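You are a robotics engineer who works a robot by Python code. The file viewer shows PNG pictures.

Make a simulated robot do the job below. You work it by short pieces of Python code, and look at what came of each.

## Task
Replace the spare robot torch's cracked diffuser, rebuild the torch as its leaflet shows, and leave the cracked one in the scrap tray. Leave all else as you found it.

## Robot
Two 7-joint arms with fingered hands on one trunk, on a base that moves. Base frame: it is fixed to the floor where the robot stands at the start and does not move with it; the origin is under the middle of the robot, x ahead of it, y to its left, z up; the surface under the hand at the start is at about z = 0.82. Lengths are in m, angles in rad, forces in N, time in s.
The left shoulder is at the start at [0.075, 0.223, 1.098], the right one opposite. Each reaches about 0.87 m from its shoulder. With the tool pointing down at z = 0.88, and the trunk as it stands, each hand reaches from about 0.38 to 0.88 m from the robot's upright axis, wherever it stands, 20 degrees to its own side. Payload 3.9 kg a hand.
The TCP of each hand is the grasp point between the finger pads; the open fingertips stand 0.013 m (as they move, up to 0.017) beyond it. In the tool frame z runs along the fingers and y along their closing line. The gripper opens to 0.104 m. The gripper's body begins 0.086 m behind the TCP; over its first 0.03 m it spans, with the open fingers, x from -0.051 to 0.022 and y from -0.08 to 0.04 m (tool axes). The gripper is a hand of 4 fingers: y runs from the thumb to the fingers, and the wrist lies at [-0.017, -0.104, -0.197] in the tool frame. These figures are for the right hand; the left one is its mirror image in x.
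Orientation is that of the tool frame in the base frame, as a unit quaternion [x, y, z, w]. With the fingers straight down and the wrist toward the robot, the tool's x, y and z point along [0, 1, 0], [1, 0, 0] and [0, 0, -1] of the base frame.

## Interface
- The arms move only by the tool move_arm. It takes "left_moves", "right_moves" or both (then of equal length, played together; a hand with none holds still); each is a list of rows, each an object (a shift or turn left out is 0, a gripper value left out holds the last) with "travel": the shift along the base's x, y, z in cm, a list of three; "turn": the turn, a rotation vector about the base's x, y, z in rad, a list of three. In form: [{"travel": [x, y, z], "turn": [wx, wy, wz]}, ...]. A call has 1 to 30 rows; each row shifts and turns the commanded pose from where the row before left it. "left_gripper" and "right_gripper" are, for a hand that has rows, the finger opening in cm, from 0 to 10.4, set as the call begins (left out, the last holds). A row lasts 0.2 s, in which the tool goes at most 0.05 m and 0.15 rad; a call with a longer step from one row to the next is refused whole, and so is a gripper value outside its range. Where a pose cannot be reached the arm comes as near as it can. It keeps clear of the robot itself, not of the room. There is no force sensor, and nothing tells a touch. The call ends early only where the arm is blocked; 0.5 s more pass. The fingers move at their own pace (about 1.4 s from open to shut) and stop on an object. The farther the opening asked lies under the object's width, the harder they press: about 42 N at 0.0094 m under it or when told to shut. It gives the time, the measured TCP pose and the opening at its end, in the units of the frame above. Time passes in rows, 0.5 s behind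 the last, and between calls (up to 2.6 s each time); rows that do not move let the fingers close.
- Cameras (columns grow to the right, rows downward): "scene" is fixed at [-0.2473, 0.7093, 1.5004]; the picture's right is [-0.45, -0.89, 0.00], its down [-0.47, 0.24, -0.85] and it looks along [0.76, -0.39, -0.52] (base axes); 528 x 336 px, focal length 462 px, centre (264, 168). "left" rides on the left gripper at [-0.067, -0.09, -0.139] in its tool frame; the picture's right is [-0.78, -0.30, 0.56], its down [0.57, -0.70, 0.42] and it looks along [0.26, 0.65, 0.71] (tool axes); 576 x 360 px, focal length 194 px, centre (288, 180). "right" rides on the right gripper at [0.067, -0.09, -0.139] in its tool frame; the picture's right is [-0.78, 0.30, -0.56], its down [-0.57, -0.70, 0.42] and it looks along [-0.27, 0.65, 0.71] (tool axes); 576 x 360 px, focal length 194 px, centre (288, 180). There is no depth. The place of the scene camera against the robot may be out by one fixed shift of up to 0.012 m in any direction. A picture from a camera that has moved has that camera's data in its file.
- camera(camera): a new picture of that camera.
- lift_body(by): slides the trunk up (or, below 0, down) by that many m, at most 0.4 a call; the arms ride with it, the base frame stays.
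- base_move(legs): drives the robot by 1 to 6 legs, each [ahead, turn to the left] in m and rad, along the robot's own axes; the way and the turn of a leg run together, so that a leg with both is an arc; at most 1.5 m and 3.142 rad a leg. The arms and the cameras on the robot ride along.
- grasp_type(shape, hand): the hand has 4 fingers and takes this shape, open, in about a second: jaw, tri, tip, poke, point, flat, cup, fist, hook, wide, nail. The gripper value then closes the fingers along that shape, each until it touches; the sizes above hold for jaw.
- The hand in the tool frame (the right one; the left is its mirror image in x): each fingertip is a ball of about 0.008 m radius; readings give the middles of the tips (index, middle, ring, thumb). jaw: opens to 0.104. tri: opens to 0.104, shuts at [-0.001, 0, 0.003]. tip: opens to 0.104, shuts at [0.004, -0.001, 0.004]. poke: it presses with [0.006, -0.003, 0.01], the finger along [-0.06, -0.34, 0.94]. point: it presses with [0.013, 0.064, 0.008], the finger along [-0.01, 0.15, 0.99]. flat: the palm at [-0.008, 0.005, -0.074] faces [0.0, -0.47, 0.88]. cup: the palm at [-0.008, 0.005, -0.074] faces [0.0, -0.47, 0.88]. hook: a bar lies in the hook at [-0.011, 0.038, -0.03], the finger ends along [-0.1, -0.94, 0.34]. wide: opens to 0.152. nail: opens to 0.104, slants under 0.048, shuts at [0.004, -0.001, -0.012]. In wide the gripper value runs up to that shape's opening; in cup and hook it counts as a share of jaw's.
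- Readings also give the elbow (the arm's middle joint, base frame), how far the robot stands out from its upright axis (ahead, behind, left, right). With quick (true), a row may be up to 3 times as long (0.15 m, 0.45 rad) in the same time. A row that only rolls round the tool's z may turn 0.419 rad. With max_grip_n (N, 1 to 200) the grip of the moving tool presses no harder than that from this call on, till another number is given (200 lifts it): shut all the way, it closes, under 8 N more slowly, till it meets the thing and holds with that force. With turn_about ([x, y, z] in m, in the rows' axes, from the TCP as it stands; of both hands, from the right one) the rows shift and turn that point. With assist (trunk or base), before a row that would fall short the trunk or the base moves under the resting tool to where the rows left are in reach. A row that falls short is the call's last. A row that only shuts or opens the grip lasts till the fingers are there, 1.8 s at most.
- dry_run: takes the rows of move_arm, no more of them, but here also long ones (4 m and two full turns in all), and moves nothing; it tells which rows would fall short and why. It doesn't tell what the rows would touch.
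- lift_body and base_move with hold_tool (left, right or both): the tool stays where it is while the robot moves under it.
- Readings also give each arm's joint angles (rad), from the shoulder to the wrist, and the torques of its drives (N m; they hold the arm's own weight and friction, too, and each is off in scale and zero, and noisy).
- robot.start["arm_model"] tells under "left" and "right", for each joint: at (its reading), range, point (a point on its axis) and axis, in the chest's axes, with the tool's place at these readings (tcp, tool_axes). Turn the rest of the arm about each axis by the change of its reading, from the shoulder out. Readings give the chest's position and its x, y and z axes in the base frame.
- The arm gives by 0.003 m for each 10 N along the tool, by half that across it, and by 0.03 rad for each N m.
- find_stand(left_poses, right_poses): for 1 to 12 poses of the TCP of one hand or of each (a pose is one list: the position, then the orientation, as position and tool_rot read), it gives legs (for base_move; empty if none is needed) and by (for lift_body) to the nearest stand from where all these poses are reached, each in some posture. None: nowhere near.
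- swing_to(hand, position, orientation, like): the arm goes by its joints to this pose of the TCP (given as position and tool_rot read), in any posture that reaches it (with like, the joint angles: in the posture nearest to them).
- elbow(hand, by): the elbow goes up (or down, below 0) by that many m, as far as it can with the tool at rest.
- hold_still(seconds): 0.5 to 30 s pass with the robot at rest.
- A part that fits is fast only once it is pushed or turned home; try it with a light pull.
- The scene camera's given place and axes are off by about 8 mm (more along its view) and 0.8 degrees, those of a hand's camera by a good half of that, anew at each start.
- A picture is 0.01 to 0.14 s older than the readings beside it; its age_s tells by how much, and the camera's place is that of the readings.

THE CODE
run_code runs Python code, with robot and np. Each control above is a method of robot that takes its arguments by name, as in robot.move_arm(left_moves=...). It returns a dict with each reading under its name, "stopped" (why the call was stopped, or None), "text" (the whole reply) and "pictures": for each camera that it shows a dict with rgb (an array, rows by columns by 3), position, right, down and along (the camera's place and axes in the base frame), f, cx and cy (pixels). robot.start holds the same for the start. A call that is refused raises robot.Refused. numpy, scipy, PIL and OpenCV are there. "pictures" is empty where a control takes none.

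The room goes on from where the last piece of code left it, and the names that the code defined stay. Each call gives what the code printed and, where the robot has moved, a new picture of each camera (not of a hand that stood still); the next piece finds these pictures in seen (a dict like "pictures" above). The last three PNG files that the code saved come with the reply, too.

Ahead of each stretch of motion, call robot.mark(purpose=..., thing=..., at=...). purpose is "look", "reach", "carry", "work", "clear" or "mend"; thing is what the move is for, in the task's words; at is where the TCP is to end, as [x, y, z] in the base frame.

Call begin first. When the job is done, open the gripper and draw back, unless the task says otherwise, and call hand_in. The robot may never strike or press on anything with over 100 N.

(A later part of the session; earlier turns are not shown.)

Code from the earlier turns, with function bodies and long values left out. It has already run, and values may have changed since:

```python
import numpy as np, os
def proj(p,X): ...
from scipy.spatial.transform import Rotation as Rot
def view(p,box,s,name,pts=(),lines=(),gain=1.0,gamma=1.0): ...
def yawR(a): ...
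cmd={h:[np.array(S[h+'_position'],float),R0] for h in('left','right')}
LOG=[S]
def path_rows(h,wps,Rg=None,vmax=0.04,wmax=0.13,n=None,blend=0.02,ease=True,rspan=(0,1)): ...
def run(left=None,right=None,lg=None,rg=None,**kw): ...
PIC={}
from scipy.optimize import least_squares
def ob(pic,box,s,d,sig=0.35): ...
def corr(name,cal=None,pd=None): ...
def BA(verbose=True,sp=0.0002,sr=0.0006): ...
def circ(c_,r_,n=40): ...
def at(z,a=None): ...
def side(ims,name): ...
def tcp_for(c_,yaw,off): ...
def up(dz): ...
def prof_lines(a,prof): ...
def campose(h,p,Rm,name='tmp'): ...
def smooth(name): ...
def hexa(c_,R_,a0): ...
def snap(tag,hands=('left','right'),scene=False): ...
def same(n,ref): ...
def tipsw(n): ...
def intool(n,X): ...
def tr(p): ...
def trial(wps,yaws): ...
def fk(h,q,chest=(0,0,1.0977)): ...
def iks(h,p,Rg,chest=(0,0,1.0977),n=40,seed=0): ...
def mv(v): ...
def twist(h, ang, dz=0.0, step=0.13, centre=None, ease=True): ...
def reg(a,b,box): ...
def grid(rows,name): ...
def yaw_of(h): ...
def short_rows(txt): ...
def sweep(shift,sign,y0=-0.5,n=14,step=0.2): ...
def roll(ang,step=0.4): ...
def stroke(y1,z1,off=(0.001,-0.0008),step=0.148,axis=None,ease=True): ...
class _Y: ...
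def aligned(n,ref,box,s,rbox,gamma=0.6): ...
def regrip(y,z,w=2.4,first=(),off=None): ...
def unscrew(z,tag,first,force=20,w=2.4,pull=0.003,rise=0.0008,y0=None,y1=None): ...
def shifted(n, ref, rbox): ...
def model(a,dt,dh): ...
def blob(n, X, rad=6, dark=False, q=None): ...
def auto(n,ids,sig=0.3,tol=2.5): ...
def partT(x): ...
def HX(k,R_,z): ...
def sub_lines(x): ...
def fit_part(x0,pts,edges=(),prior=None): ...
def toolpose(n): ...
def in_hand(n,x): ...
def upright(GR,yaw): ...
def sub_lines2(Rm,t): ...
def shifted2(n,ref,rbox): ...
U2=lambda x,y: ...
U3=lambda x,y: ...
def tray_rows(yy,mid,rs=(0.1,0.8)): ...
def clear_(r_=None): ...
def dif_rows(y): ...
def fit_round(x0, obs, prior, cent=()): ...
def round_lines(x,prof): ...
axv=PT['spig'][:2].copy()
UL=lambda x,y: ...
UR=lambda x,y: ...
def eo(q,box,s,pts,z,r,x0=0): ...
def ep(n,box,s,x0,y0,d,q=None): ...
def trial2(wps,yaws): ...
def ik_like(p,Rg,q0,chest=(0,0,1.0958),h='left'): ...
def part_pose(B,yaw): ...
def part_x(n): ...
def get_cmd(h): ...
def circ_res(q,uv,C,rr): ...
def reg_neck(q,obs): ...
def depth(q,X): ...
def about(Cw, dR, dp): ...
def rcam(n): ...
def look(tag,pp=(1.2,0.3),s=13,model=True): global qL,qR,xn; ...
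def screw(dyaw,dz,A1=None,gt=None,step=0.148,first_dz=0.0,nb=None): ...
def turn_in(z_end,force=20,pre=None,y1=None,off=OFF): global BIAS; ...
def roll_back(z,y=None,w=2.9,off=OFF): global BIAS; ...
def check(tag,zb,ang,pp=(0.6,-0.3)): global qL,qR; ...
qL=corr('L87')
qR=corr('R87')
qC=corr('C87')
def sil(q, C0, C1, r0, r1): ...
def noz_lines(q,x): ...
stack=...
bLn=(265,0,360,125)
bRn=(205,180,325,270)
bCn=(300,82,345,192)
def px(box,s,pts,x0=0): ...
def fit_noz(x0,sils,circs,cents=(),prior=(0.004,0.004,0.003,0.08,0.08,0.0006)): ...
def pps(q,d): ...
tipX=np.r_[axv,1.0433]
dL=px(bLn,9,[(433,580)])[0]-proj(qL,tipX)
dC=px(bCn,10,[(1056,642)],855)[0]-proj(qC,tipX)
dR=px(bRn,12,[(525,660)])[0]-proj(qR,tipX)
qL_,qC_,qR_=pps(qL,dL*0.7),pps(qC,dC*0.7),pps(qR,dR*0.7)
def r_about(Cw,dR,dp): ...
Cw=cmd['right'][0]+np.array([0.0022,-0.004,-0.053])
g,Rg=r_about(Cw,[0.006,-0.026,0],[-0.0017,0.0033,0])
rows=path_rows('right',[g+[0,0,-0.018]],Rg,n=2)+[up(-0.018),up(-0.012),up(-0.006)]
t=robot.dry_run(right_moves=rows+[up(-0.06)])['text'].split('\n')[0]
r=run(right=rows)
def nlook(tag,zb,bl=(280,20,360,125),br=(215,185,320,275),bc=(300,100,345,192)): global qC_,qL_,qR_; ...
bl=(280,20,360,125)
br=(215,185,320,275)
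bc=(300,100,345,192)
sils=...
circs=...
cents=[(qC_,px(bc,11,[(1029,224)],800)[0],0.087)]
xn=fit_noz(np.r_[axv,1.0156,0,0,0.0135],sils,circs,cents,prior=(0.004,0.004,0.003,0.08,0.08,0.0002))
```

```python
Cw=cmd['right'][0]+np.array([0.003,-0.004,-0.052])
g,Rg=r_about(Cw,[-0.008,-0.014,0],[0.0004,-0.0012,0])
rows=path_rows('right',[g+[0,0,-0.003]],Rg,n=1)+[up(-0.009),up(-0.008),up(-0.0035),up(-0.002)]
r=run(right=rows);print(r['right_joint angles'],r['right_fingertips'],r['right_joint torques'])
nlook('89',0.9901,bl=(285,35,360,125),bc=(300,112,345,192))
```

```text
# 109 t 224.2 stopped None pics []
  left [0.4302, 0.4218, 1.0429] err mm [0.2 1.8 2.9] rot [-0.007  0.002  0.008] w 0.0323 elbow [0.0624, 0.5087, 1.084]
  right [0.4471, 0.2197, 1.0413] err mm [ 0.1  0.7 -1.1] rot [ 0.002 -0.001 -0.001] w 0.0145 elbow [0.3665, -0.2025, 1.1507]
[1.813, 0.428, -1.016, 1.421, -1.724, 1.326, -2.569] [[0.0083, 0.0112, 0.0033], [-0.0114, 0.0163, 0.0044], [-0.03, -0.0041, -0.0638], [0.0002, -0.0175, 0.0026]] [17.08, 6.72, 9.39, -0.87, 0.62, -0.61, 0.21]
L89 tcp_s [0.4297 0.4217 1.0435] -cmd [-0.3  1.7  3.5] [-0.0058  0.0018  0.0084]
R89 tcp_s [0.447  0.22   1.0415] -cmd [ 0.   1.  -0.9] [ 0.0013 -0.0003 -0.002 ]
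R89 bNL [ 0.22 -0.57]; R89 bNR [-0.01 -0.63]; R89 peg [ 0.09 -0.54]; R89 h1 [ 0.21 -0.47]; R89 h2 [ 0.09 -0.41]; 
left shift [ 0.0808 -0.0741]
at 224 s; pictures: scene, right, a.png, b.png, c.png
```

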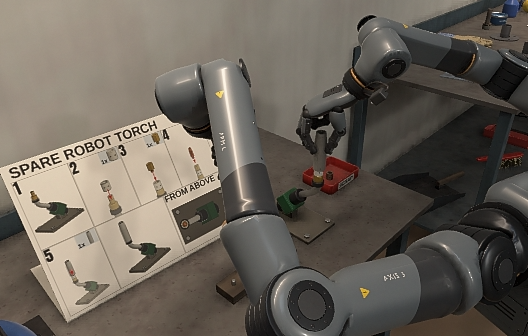

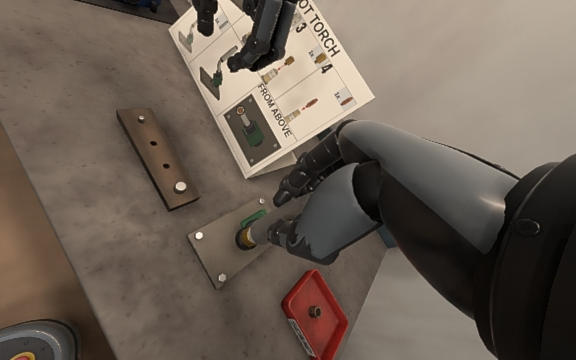

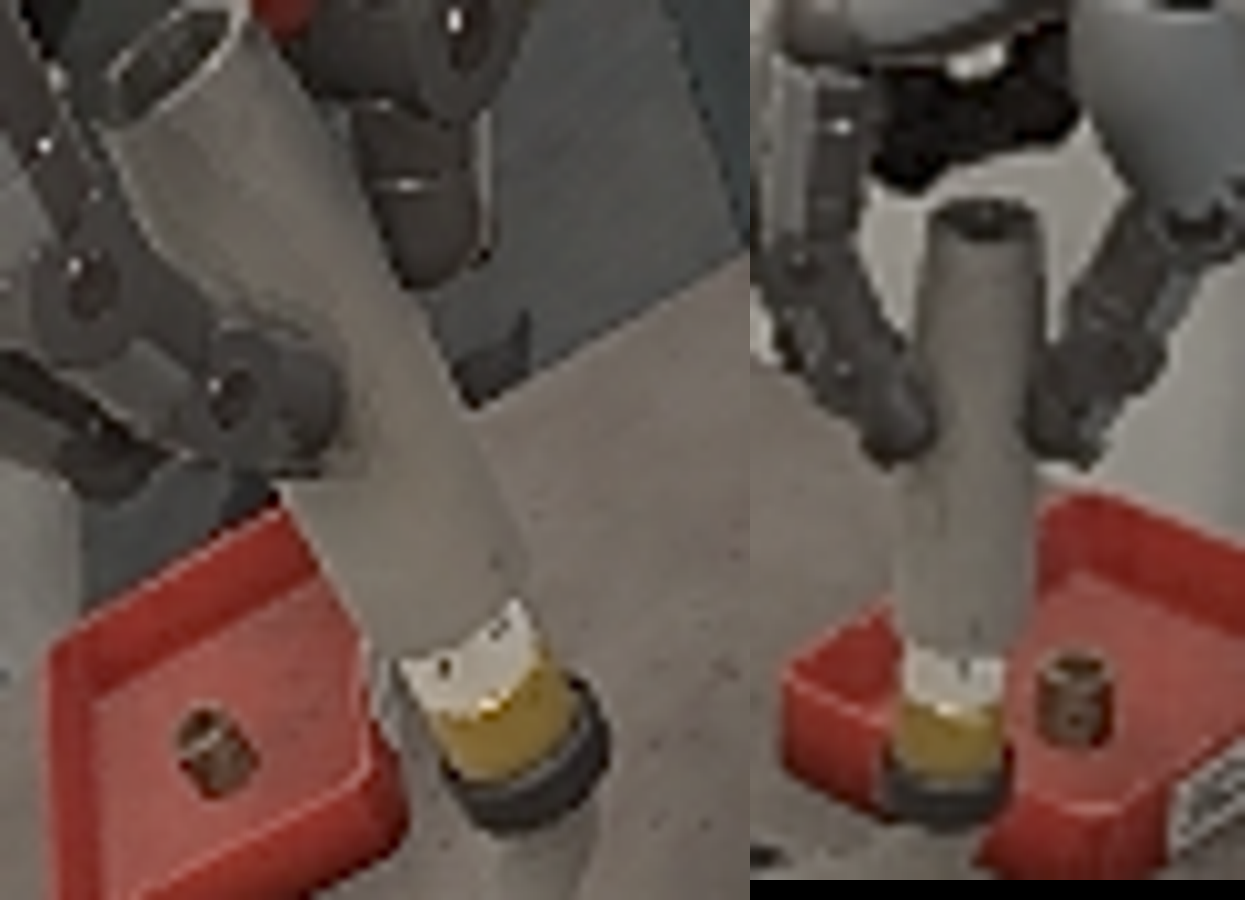

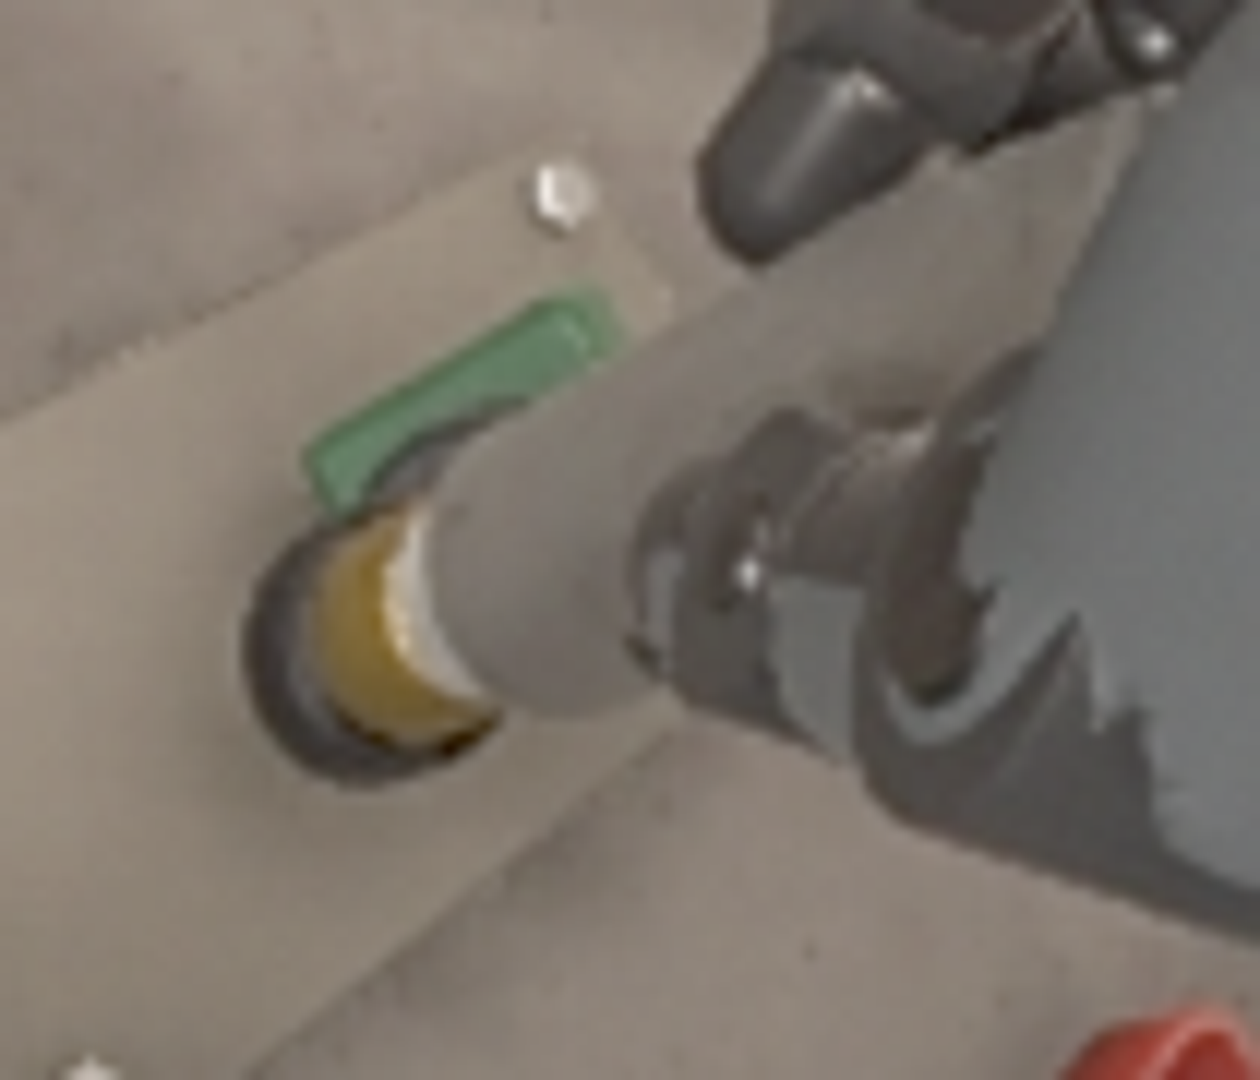

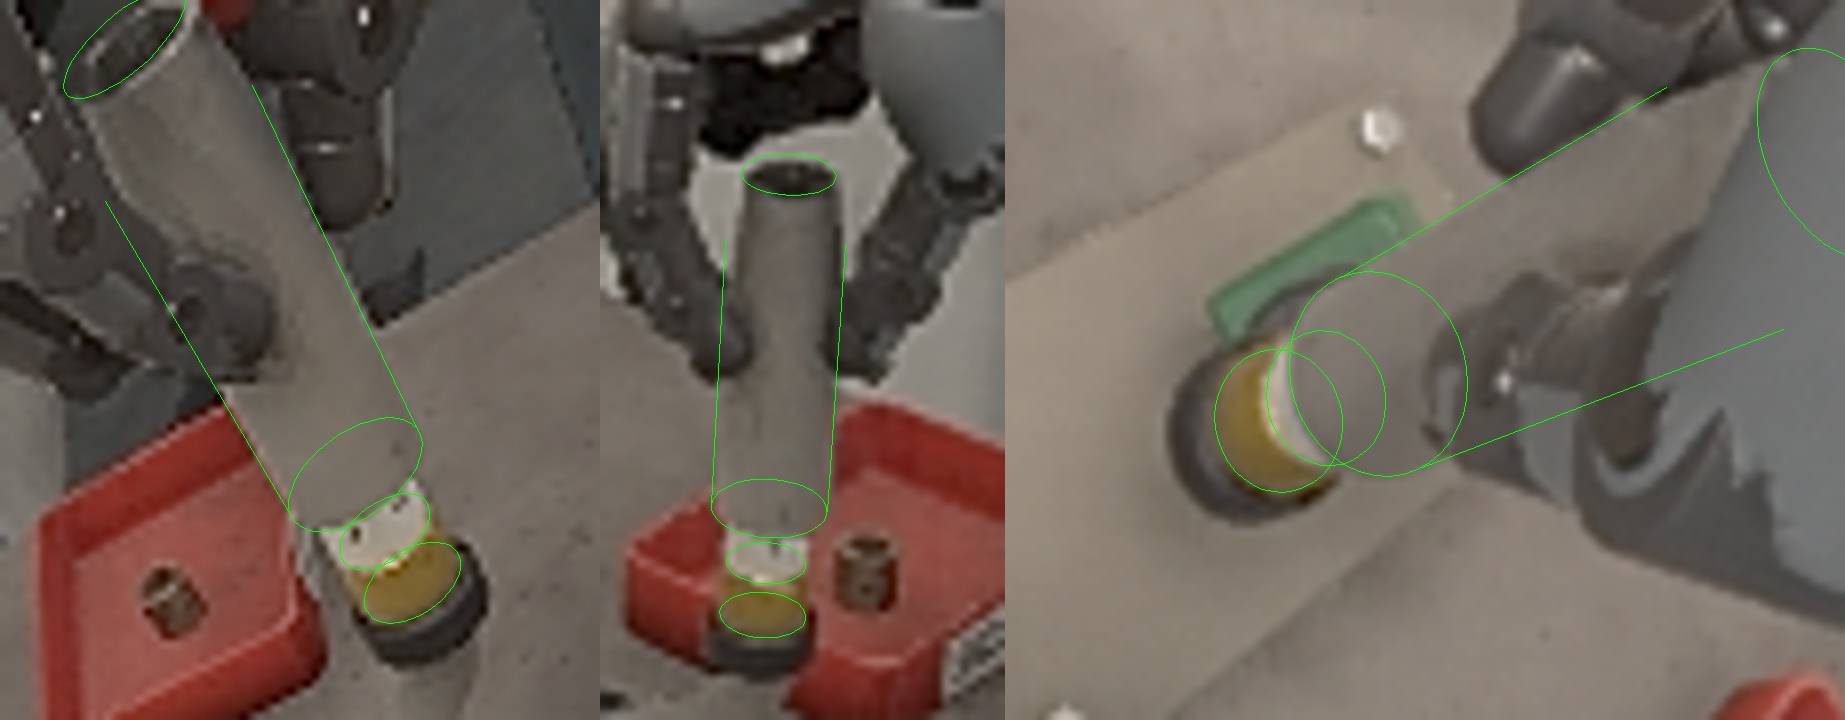

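```python
robot.mark(purpose='work',thing='nozzle',at=[0.4474,0.2193,1.012])
r=run(right=[mv([0.0003,0.0002,-0.005]),up(-0.007),up(-0.004),up(-0.0035)]);print(r['right_joint angles'],r['right_fingertips'],r['right_joint torques'])
nlook('90',0.9703,bl=(290,45,360,125),bc=(300,122,345,192))
```

```text
# 110 t 225.2 stopped None pics []
  left [0.4302, 0.4218, 1.0429] err mm [0.2 1.8 2.9] rot [-0.007  0.002  0.008] w 0.0323 elbow [0.0624, 0.5087, 1.084]
  right [0.446, 0.2197, 1.0243] err mm [-1.3  0.5  1.4] rot [-0.     0.    -0.003] w 0.0145 elbow [0.3696, -0.2015, 1.1414]
[1.789, 0.431, -1.037, 1.452, -1.745, 1.302, -2.55] [[0.0083, 0.0112, 0.0033], [-0.0114, 0.0163, 0.0044], [-0.03, -0.0041, -0.0638], [0.0002, -0.0175, 0.0026]] [15.81, 6.28, 8.81, -0.47, 0.71, -0.42, 0.15]
L90 tcp_s [0.4297 0.4217 1.0435] -cmd [-0.3  1.7  3.5] [-0.0058  0.0018  0.0084]
R90 tcp_s [0.4465 0.2195 1.0235] -cmd [-0.8  0.3  0.6] [ 0.0004  0.0002 -0.0024]
R90 bNL [-0.76  0.01]; R90 bNR [-0.67  0.05]; R90 peg [-0.68  0.12]; R90 h1 [-0.65  0.04]; R90 h2 [-0.62  0.1 ]; 
left shift [ 0.079  -0.0937]
at 225 s; pictures: scene, right, a.png, b.png, c.png
```

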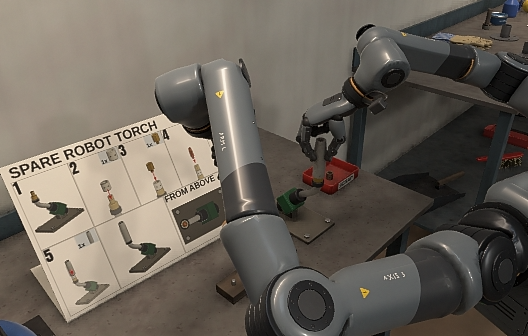

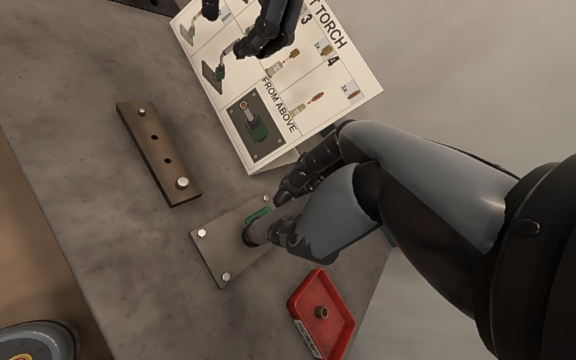

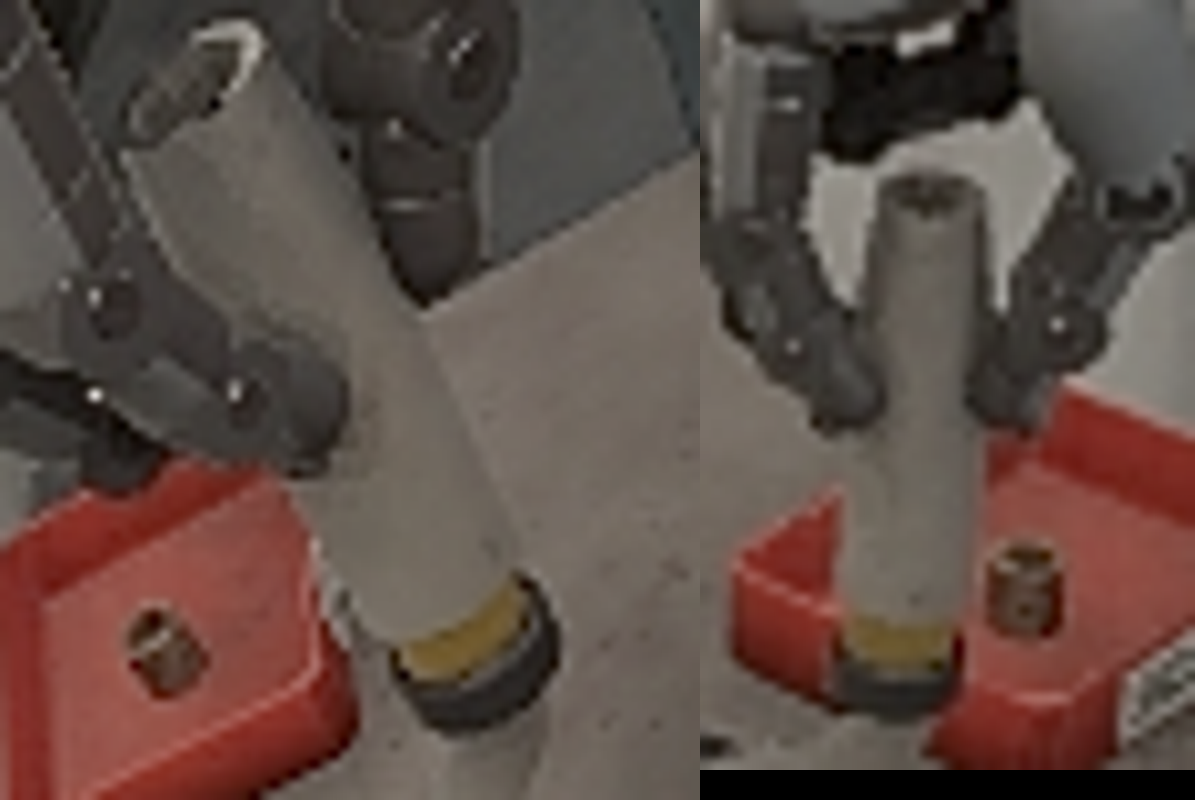

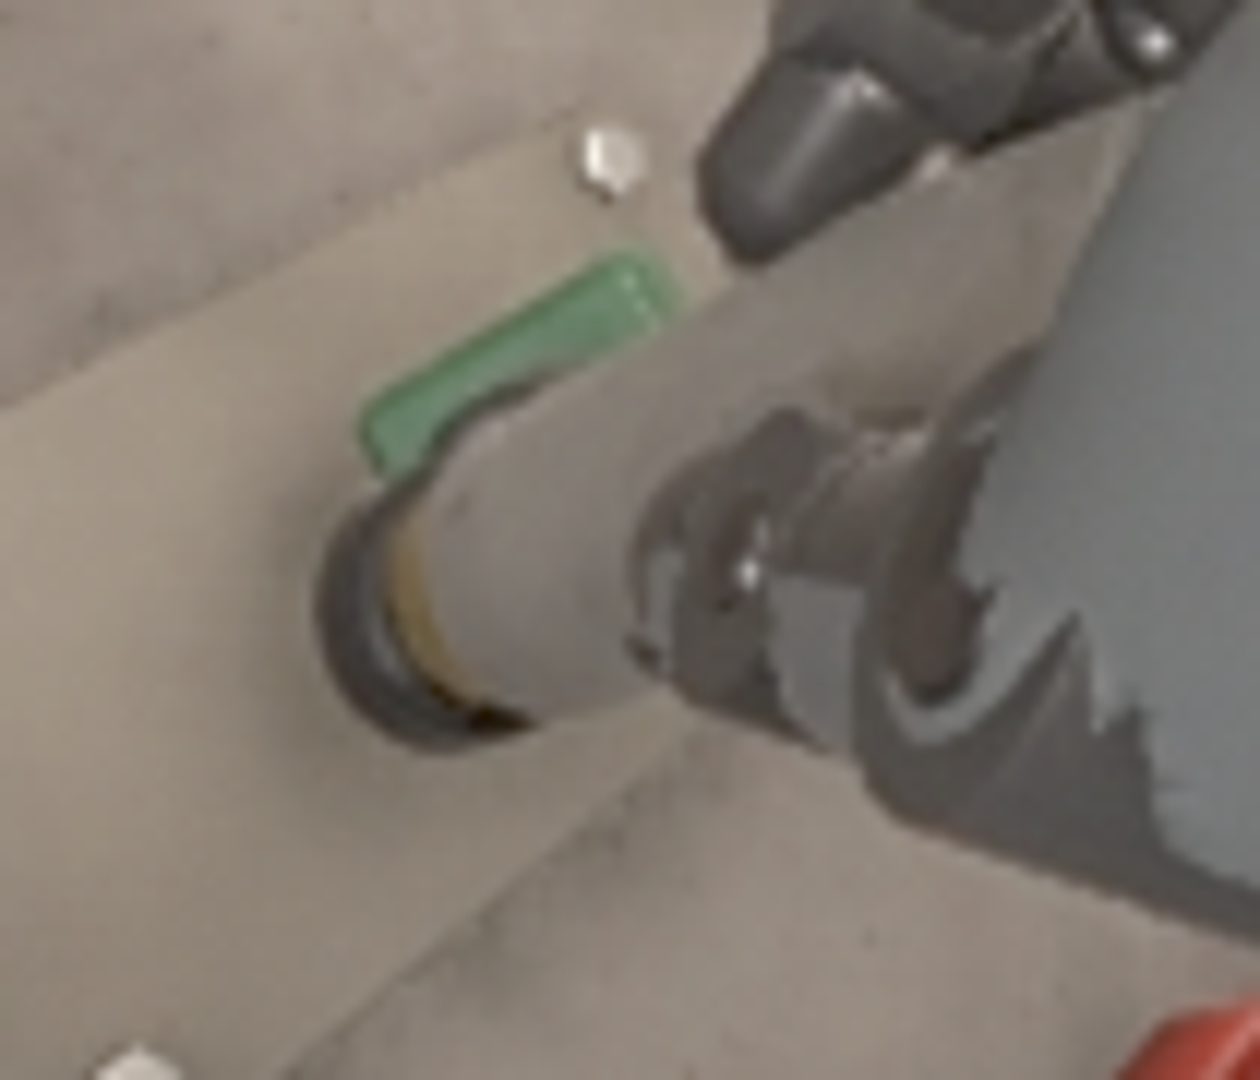

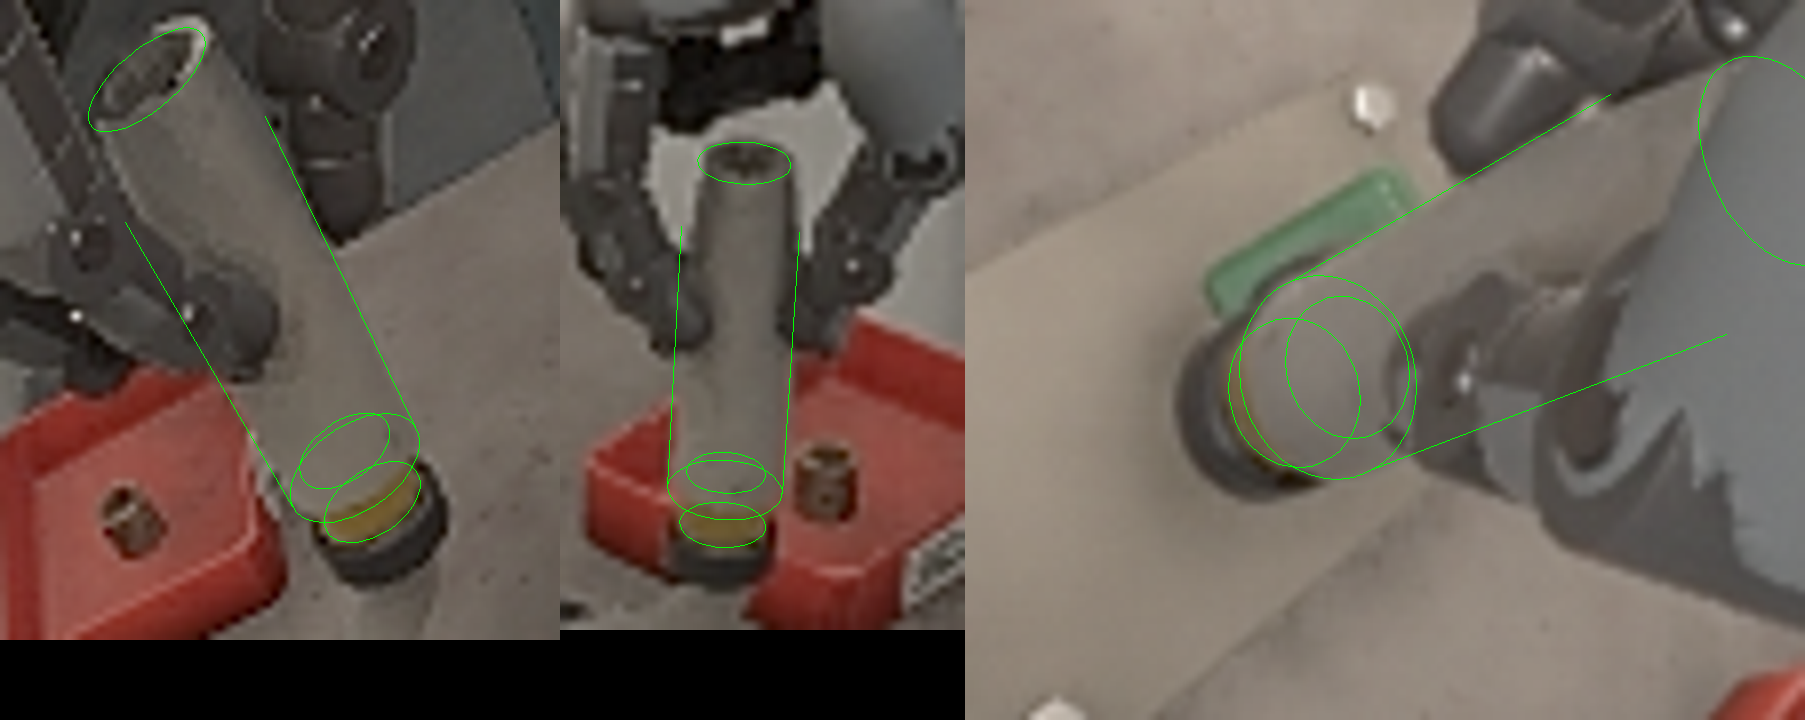

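```python
r=run(right=[mv([0.0003,0,-0.004]),up(-0.005),up(-0.004),up(-0.0025)]);print(r['right_joint angles'],r['right_fingertips'],r['right_joint torques'])
nlook('91',0.9597,bl=(290,45,360,125),bc=(300,122,345,192))
```

```text
# 111 t 226.2 stopped None pics []
  left [0.4277, 0.4198, 1.0439] err mm [-2.3 -0.2  3.9] rot [-0.004  0.001  0.008] w 0.0323 elbow [0.0624, 0.5087, 1.084]
  right [0.4456, 0.2205, 1.0157] err mm [-2.   1.3  8.3] rot [ 0.009 -0.003 -0.003] w 0.0143 elbow [0.3699, -0.2018, 1.1382]
[1.777, 0.428, -1.049, 1.463, -1.763, 1.283, -2.538] [[0.0083, 0.0112, 0.0033], [-0.0114, 0.0163, 0.0044], [-0.03, -0.0041, -0.0638], [0.0002, -0.0175, 0.0026]] [10.88, 2.02, 3.13, 0.95, 0.7, 0.5, 0.12]
L91 tcp_s [0.4278 0.4208 1.0448] -cmd [-2.2  0.8  4.8] [-0.004   0.0007  0.0069]
R91 tcp_s [0.4456 0.2209 1.0153] -cmd [-1.9  1.7  7.9] [ 0.0084 -0.0041 -0.0033]
R91 bNL [-0.94 -0.22]; R91 bNR [-1.05 -0.05]; R91 peg [-0.96 -0.39]; R91 h1 [-0.87 -0.62]; R91 h2 [-0.97 -0.7 ]; 
left shift [-0.2973  0.4901]
at 226 s; pictures: scene, right, a.png, b.png, c.png
```

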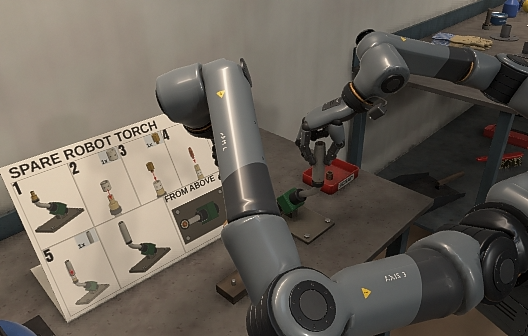

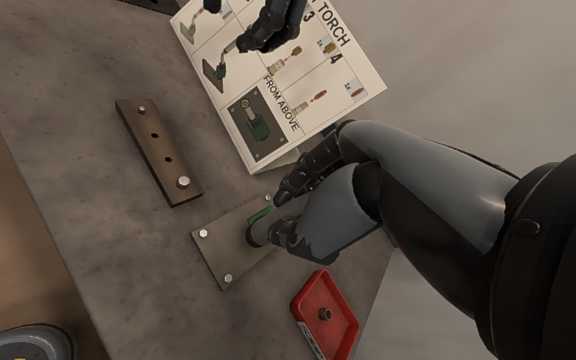

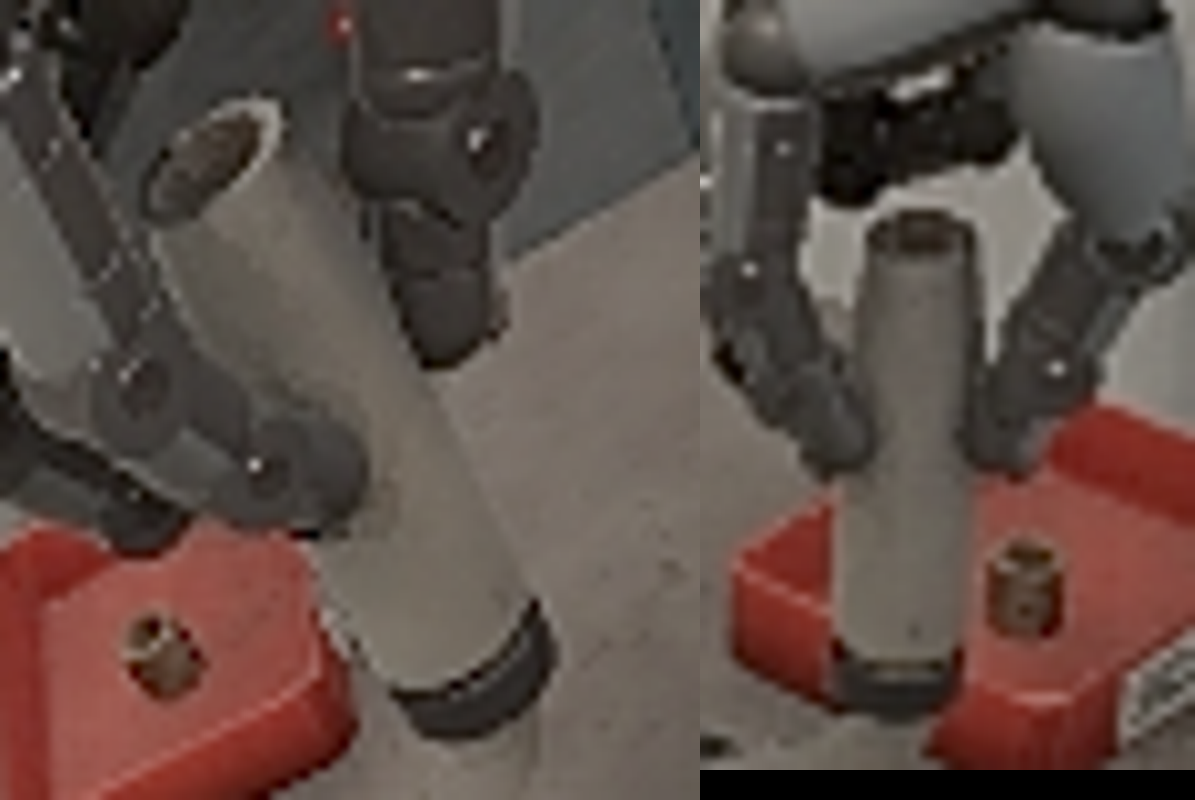

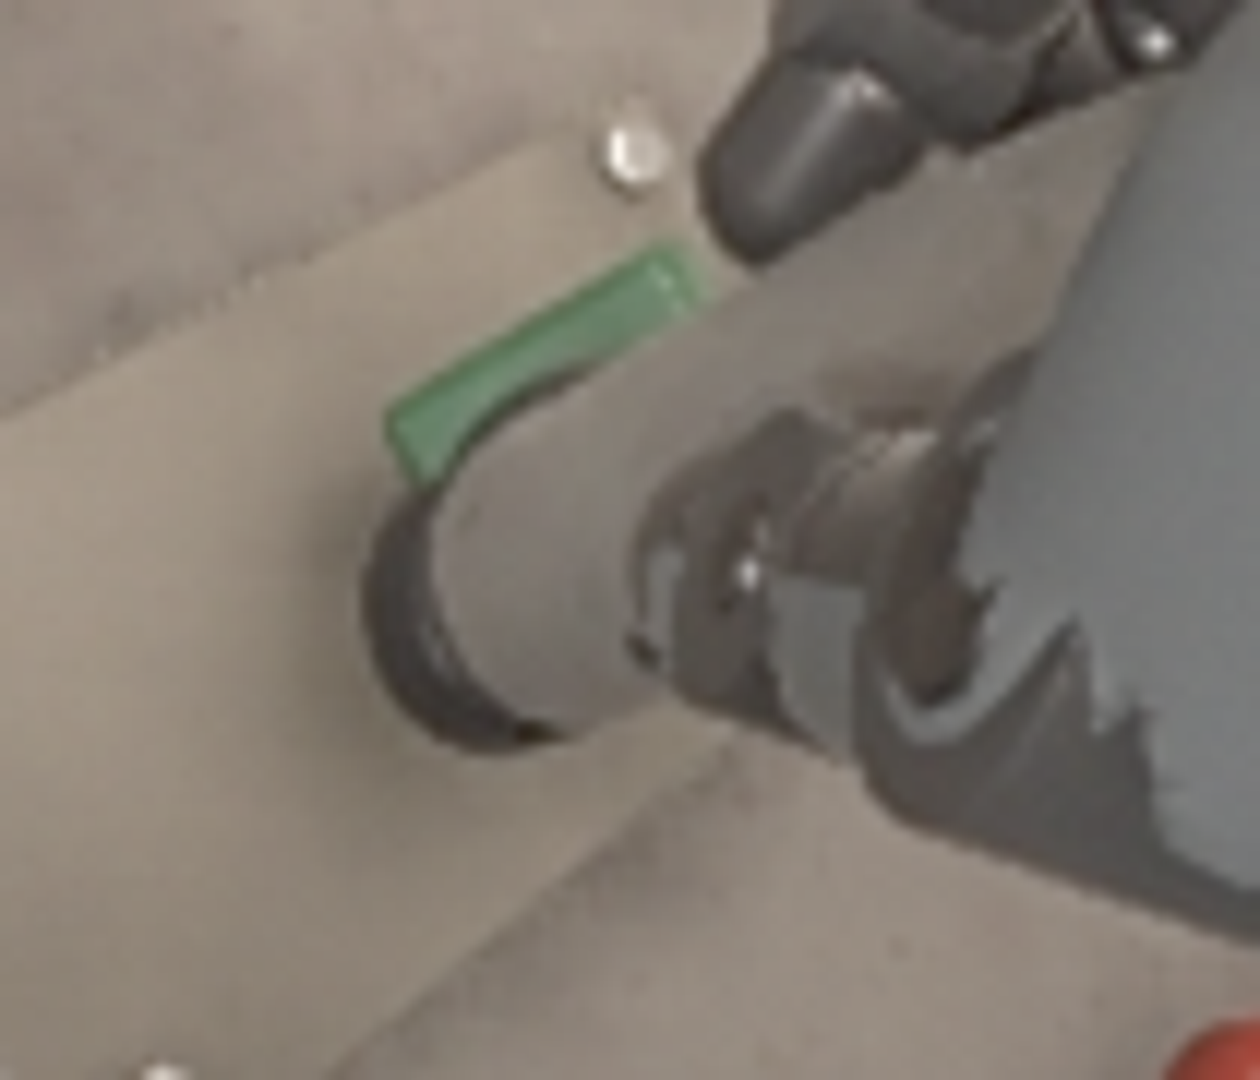

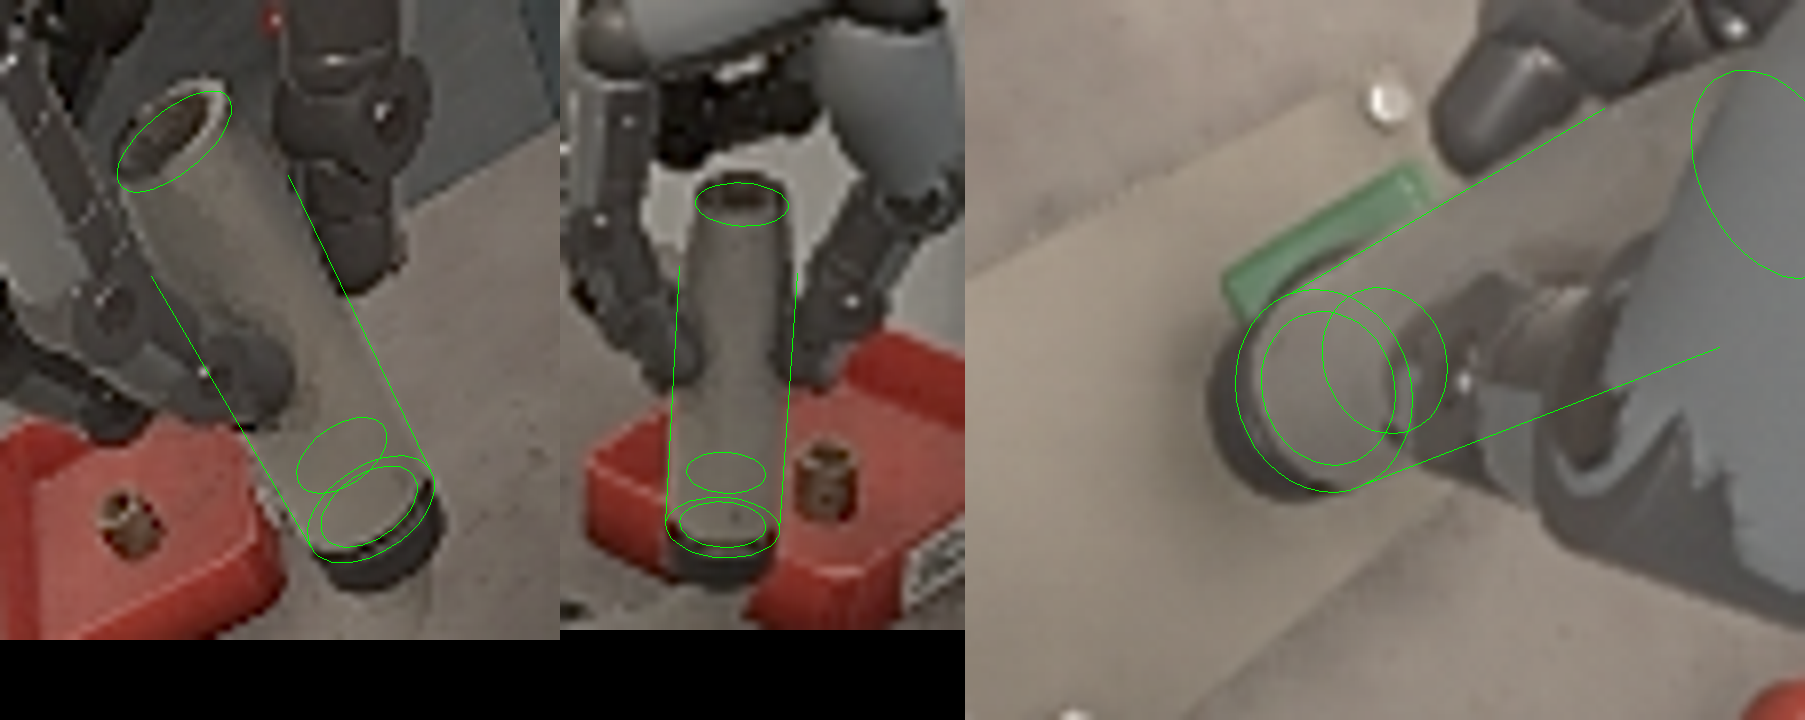

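```python
for i in range(1,9):
    if 'right_position' in LOG[i]: print(i,LOG[i]['right_position'],LOG[i]['right_joint torques'])
r=run(right=[mv([0.0004,-0.0002,-0.0025]),up(-0.0025)]);print(r['right_joint angles'],r['right_fingertips'],r['right_joint torques'])
nlook('92',0.9597,bl=(290,45,360,125),bc=(300,122,345,192))
```

```text
1 [0.5047, 0.0077, 1.1392] [15.83, 4.42, 7.78, -1.93, 0.0, -0.35, 0.11]
2 [0.4605, 0.2131, 1.0953] [16.35, 6.2, 8.65, 0.23, 0.63, -0.82, 0.16]
3 [0.4515, 0.2164, 1.0123] [17.02, 4.56, 8.79, 0.19, 0.39, -0.63, 0.13]
4 [0.4504, 0.2172, 1.0136] [16.89, 6.2, 8.89, -0.69, 0.34, -0.3, 0.08]
5 [0.4519, 0.217, 1.0281] [16.46, 5.25, 9.08, -0.29, 0.39, -0.72, 0.14]
6 [0.4504, 0.2163, 1.1164] [16.81, 6.2, 8.72, -0.87, 0.47, -0.72, 0.14]
7 [0.4503, 0.2163, 1.1161] [16.65, 6.9, 8.93, -1.11, 0.47, -0.75, 0.13]
8 [0.5205, 0.0005, 1.0846] [17.51, 4.23, 8.56, -1.03, 0.6, -0.77, 0.13]
# 112 t 226.9 stopped None pics []
  left [0.4276, 0.42, 1.0437] err mm [-2.4  0.   3.7] rot [-0.004  0.001  0.008] w 0.0323 elbow [0.0624, 0.5087, 1.084]
  right [0.4481, 0.2187, 1.0108] err mm [ 0.1 -0.3  8.4] rot [ 0.007 -0.009 -0.003] w 0.0147 elbow [0.3756, -0.2089, 1.135]
[1.77, 0.429, -1.054, 1.47, -1.768, 1.276, -2.534] [[0.0083, 0.0112, 0.0033], [-0.0114, 0.0163, 0.0044], [-0.03, -0.0041, -0.0638], [0.0002, -0.0175, 0.0026]] [10.94, 1.23, 2.61, 0.8, 0.87, 0.77, 0.11]
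L92 tcp_s [0.4277 0.421  1.0446] -cmd [-2.3  1.   4.6] [-0.0042  0.0008  0.007 ]
R92 tcp_s [0.4474 0.2197 1.0114] -cmd [-0.6  0.7  9.1] [ 0.007  -0.0069 -0.002 ]
R92 bNL [0.52 0.12]; R92 bNR [0.71 0.06]; R92 peg [0.51 0.24]; R92 h1 [0.61 0.28]; R92 h2 [0.52 0.23]; 
left shift [-0.3226  0.3877]
at 227 s; pictures: scene, right, a.png, b.png, c.png
```

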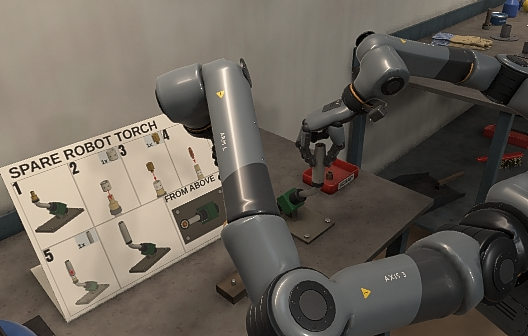

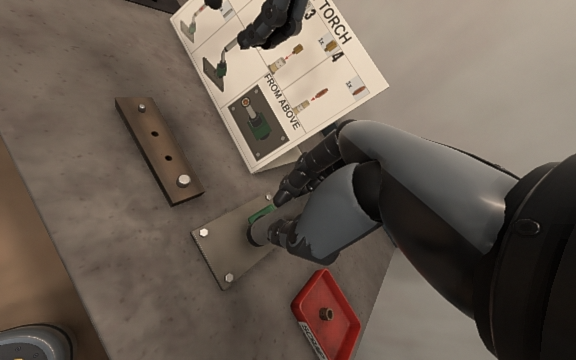

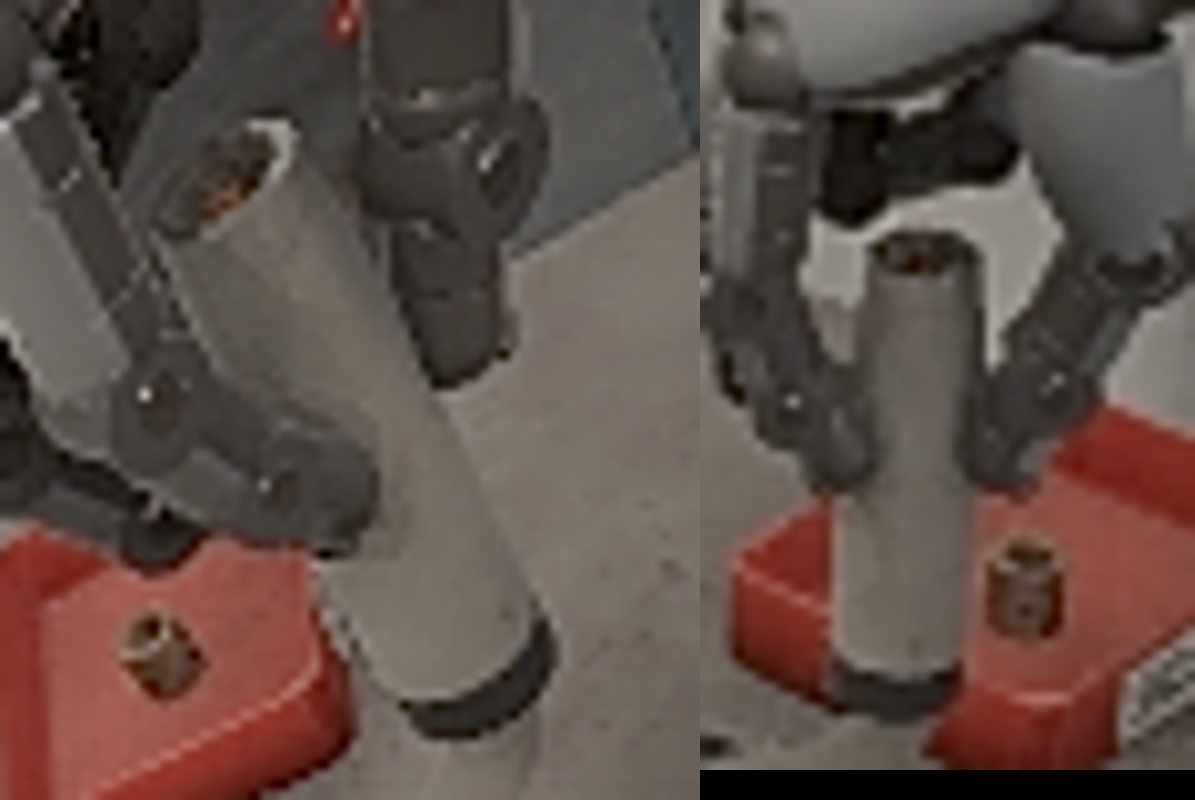

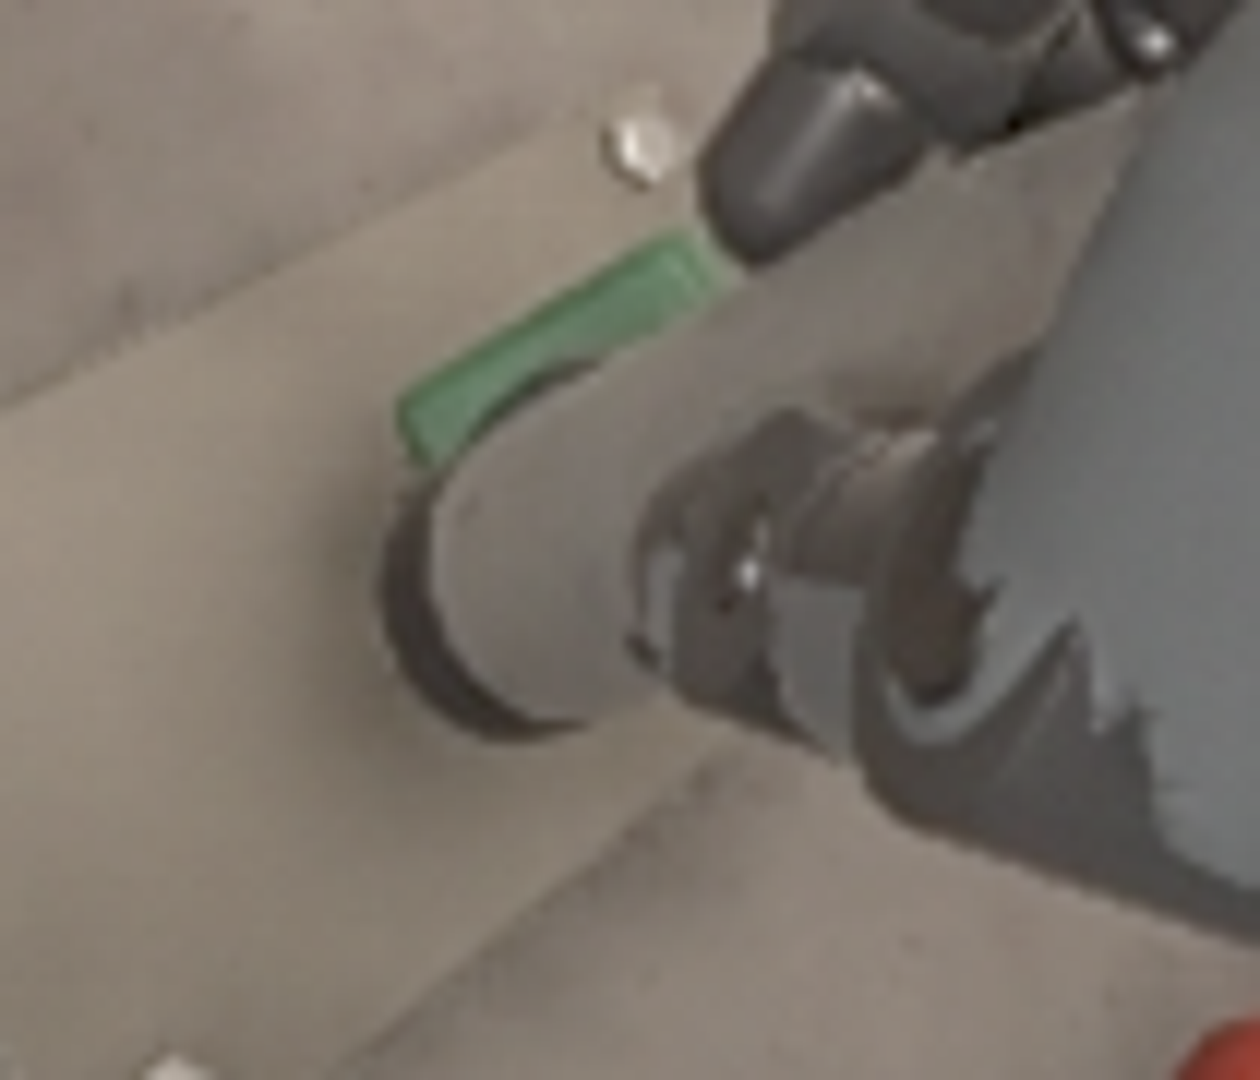

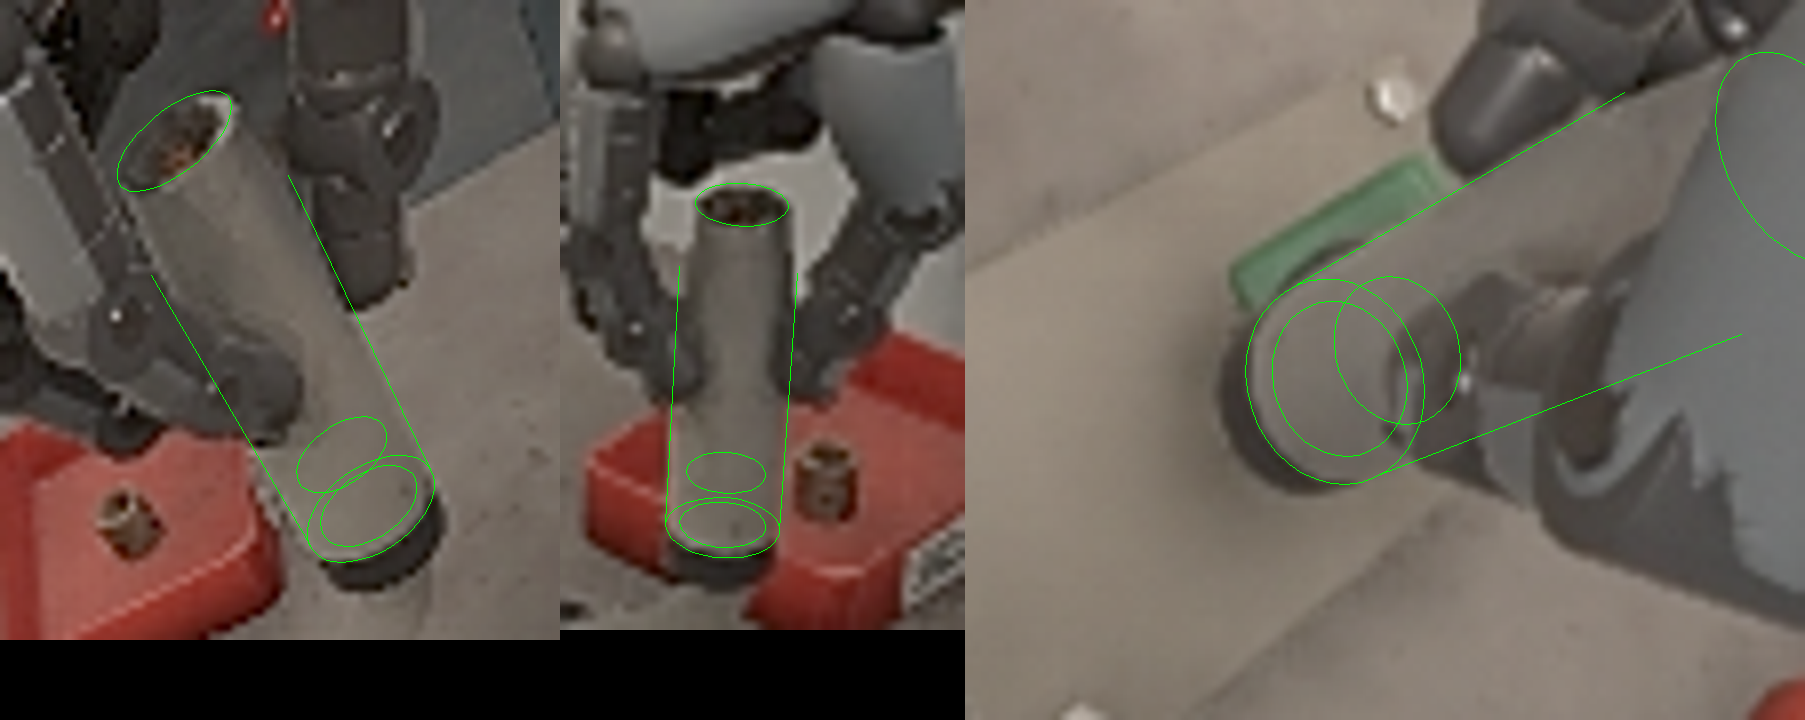

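```python
r=run(right=[up(-0.003)]);print(r['right_joint angles'],r['right_joint torques'])
snap('93',scene=True)
r=run(right=[up(0.007),up(0.0055),up(0.002)]);print(r['right_joint angles'],r['right_joint torques'])
snap('94',scene=True)
print([k for k in PIC if k[0]=='C'][:6])
c0=[k for k in PIC if k[0]=='C'][0]
bcc=(302,138,338,192)
side([view(PIC[n],bcc,11,None,gamma=0.7) for n in(c0,'C92','C93','C94')],'a.png')
side([aligned(n,'L92',(295,50,355,125),9,(335,120,380,190),gamma=0.7) for n in('L92','L93','L94')],'b.png')
```

```text
# 113 t 227.4 stopped None pics []
  left [0.4275, 0.42, 1.0439] err mm [-2.5  0.   3.9] rot [-0.004  0.001  0.008] w 0.0323 elbow [0.0624, 0.5087, 1.084]
  right [0.4468, 0.2193, 1.0097] err mm [-1.2  0.3 10.3] rot [ 0.007 -0.009 -0.001] w 0.0151 elbow [0.3756, -0.2089, 1.135]
[1.768, 0.433, -1.054, 1.475, -1.77, 1.272, -2.531] [8.81, 1.42, 0.96, 1.52, 1.05, 1.51, 0.02]
L93 tcp_s [0.4276 0.421  1.0447] -cmd [-2.4  1.   4.7] [-0.0041  0.0006  0.007 ]
R93 tcp_s [0.447  0.2195 1.0099] -cmd [-1.   0.5 10.6] [ 0.0084 -0.0083 -0.0017]
# 114 t 228.4 stopped None pics []
  left [0.4296, 0.4215, 1.0431] err mm [-0.4  1.5  3.1] rot [-0.007  0.002  0.008] w 0.0323 elbow [0.0624, 0.5087, 1.084]
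  right [0.4471, 0.2209, 1.0114] err mm [-0.9  1.9 -2.5] rot [ 0.001  0.002 -0.003] w 0.015 elbow [0.3711, -0.205, 1.1364]
[1.777, 0.428, -1.054, 1.461, -1.758, 1.286, -2.541] [18.41, 6.9, 11.5, -1.95, 0.35, -1.35, 0.14]
L94 tcp_s [0.4296 0.4216 1.0439] -cmd [-0.4  1.6  3.9] [-0.0056  0.0004  0.0075]
R94 tcp_s [0.4467 0.2208 1.0114] -cmd [-1.3  1.8 -2.4] [-0.0005  0.0023 -0.0029]
['C0', 'C1', 'C2', 'C5', 'C6', 'C19']
at 228 s; pictures: scene, a.png, b.png
```

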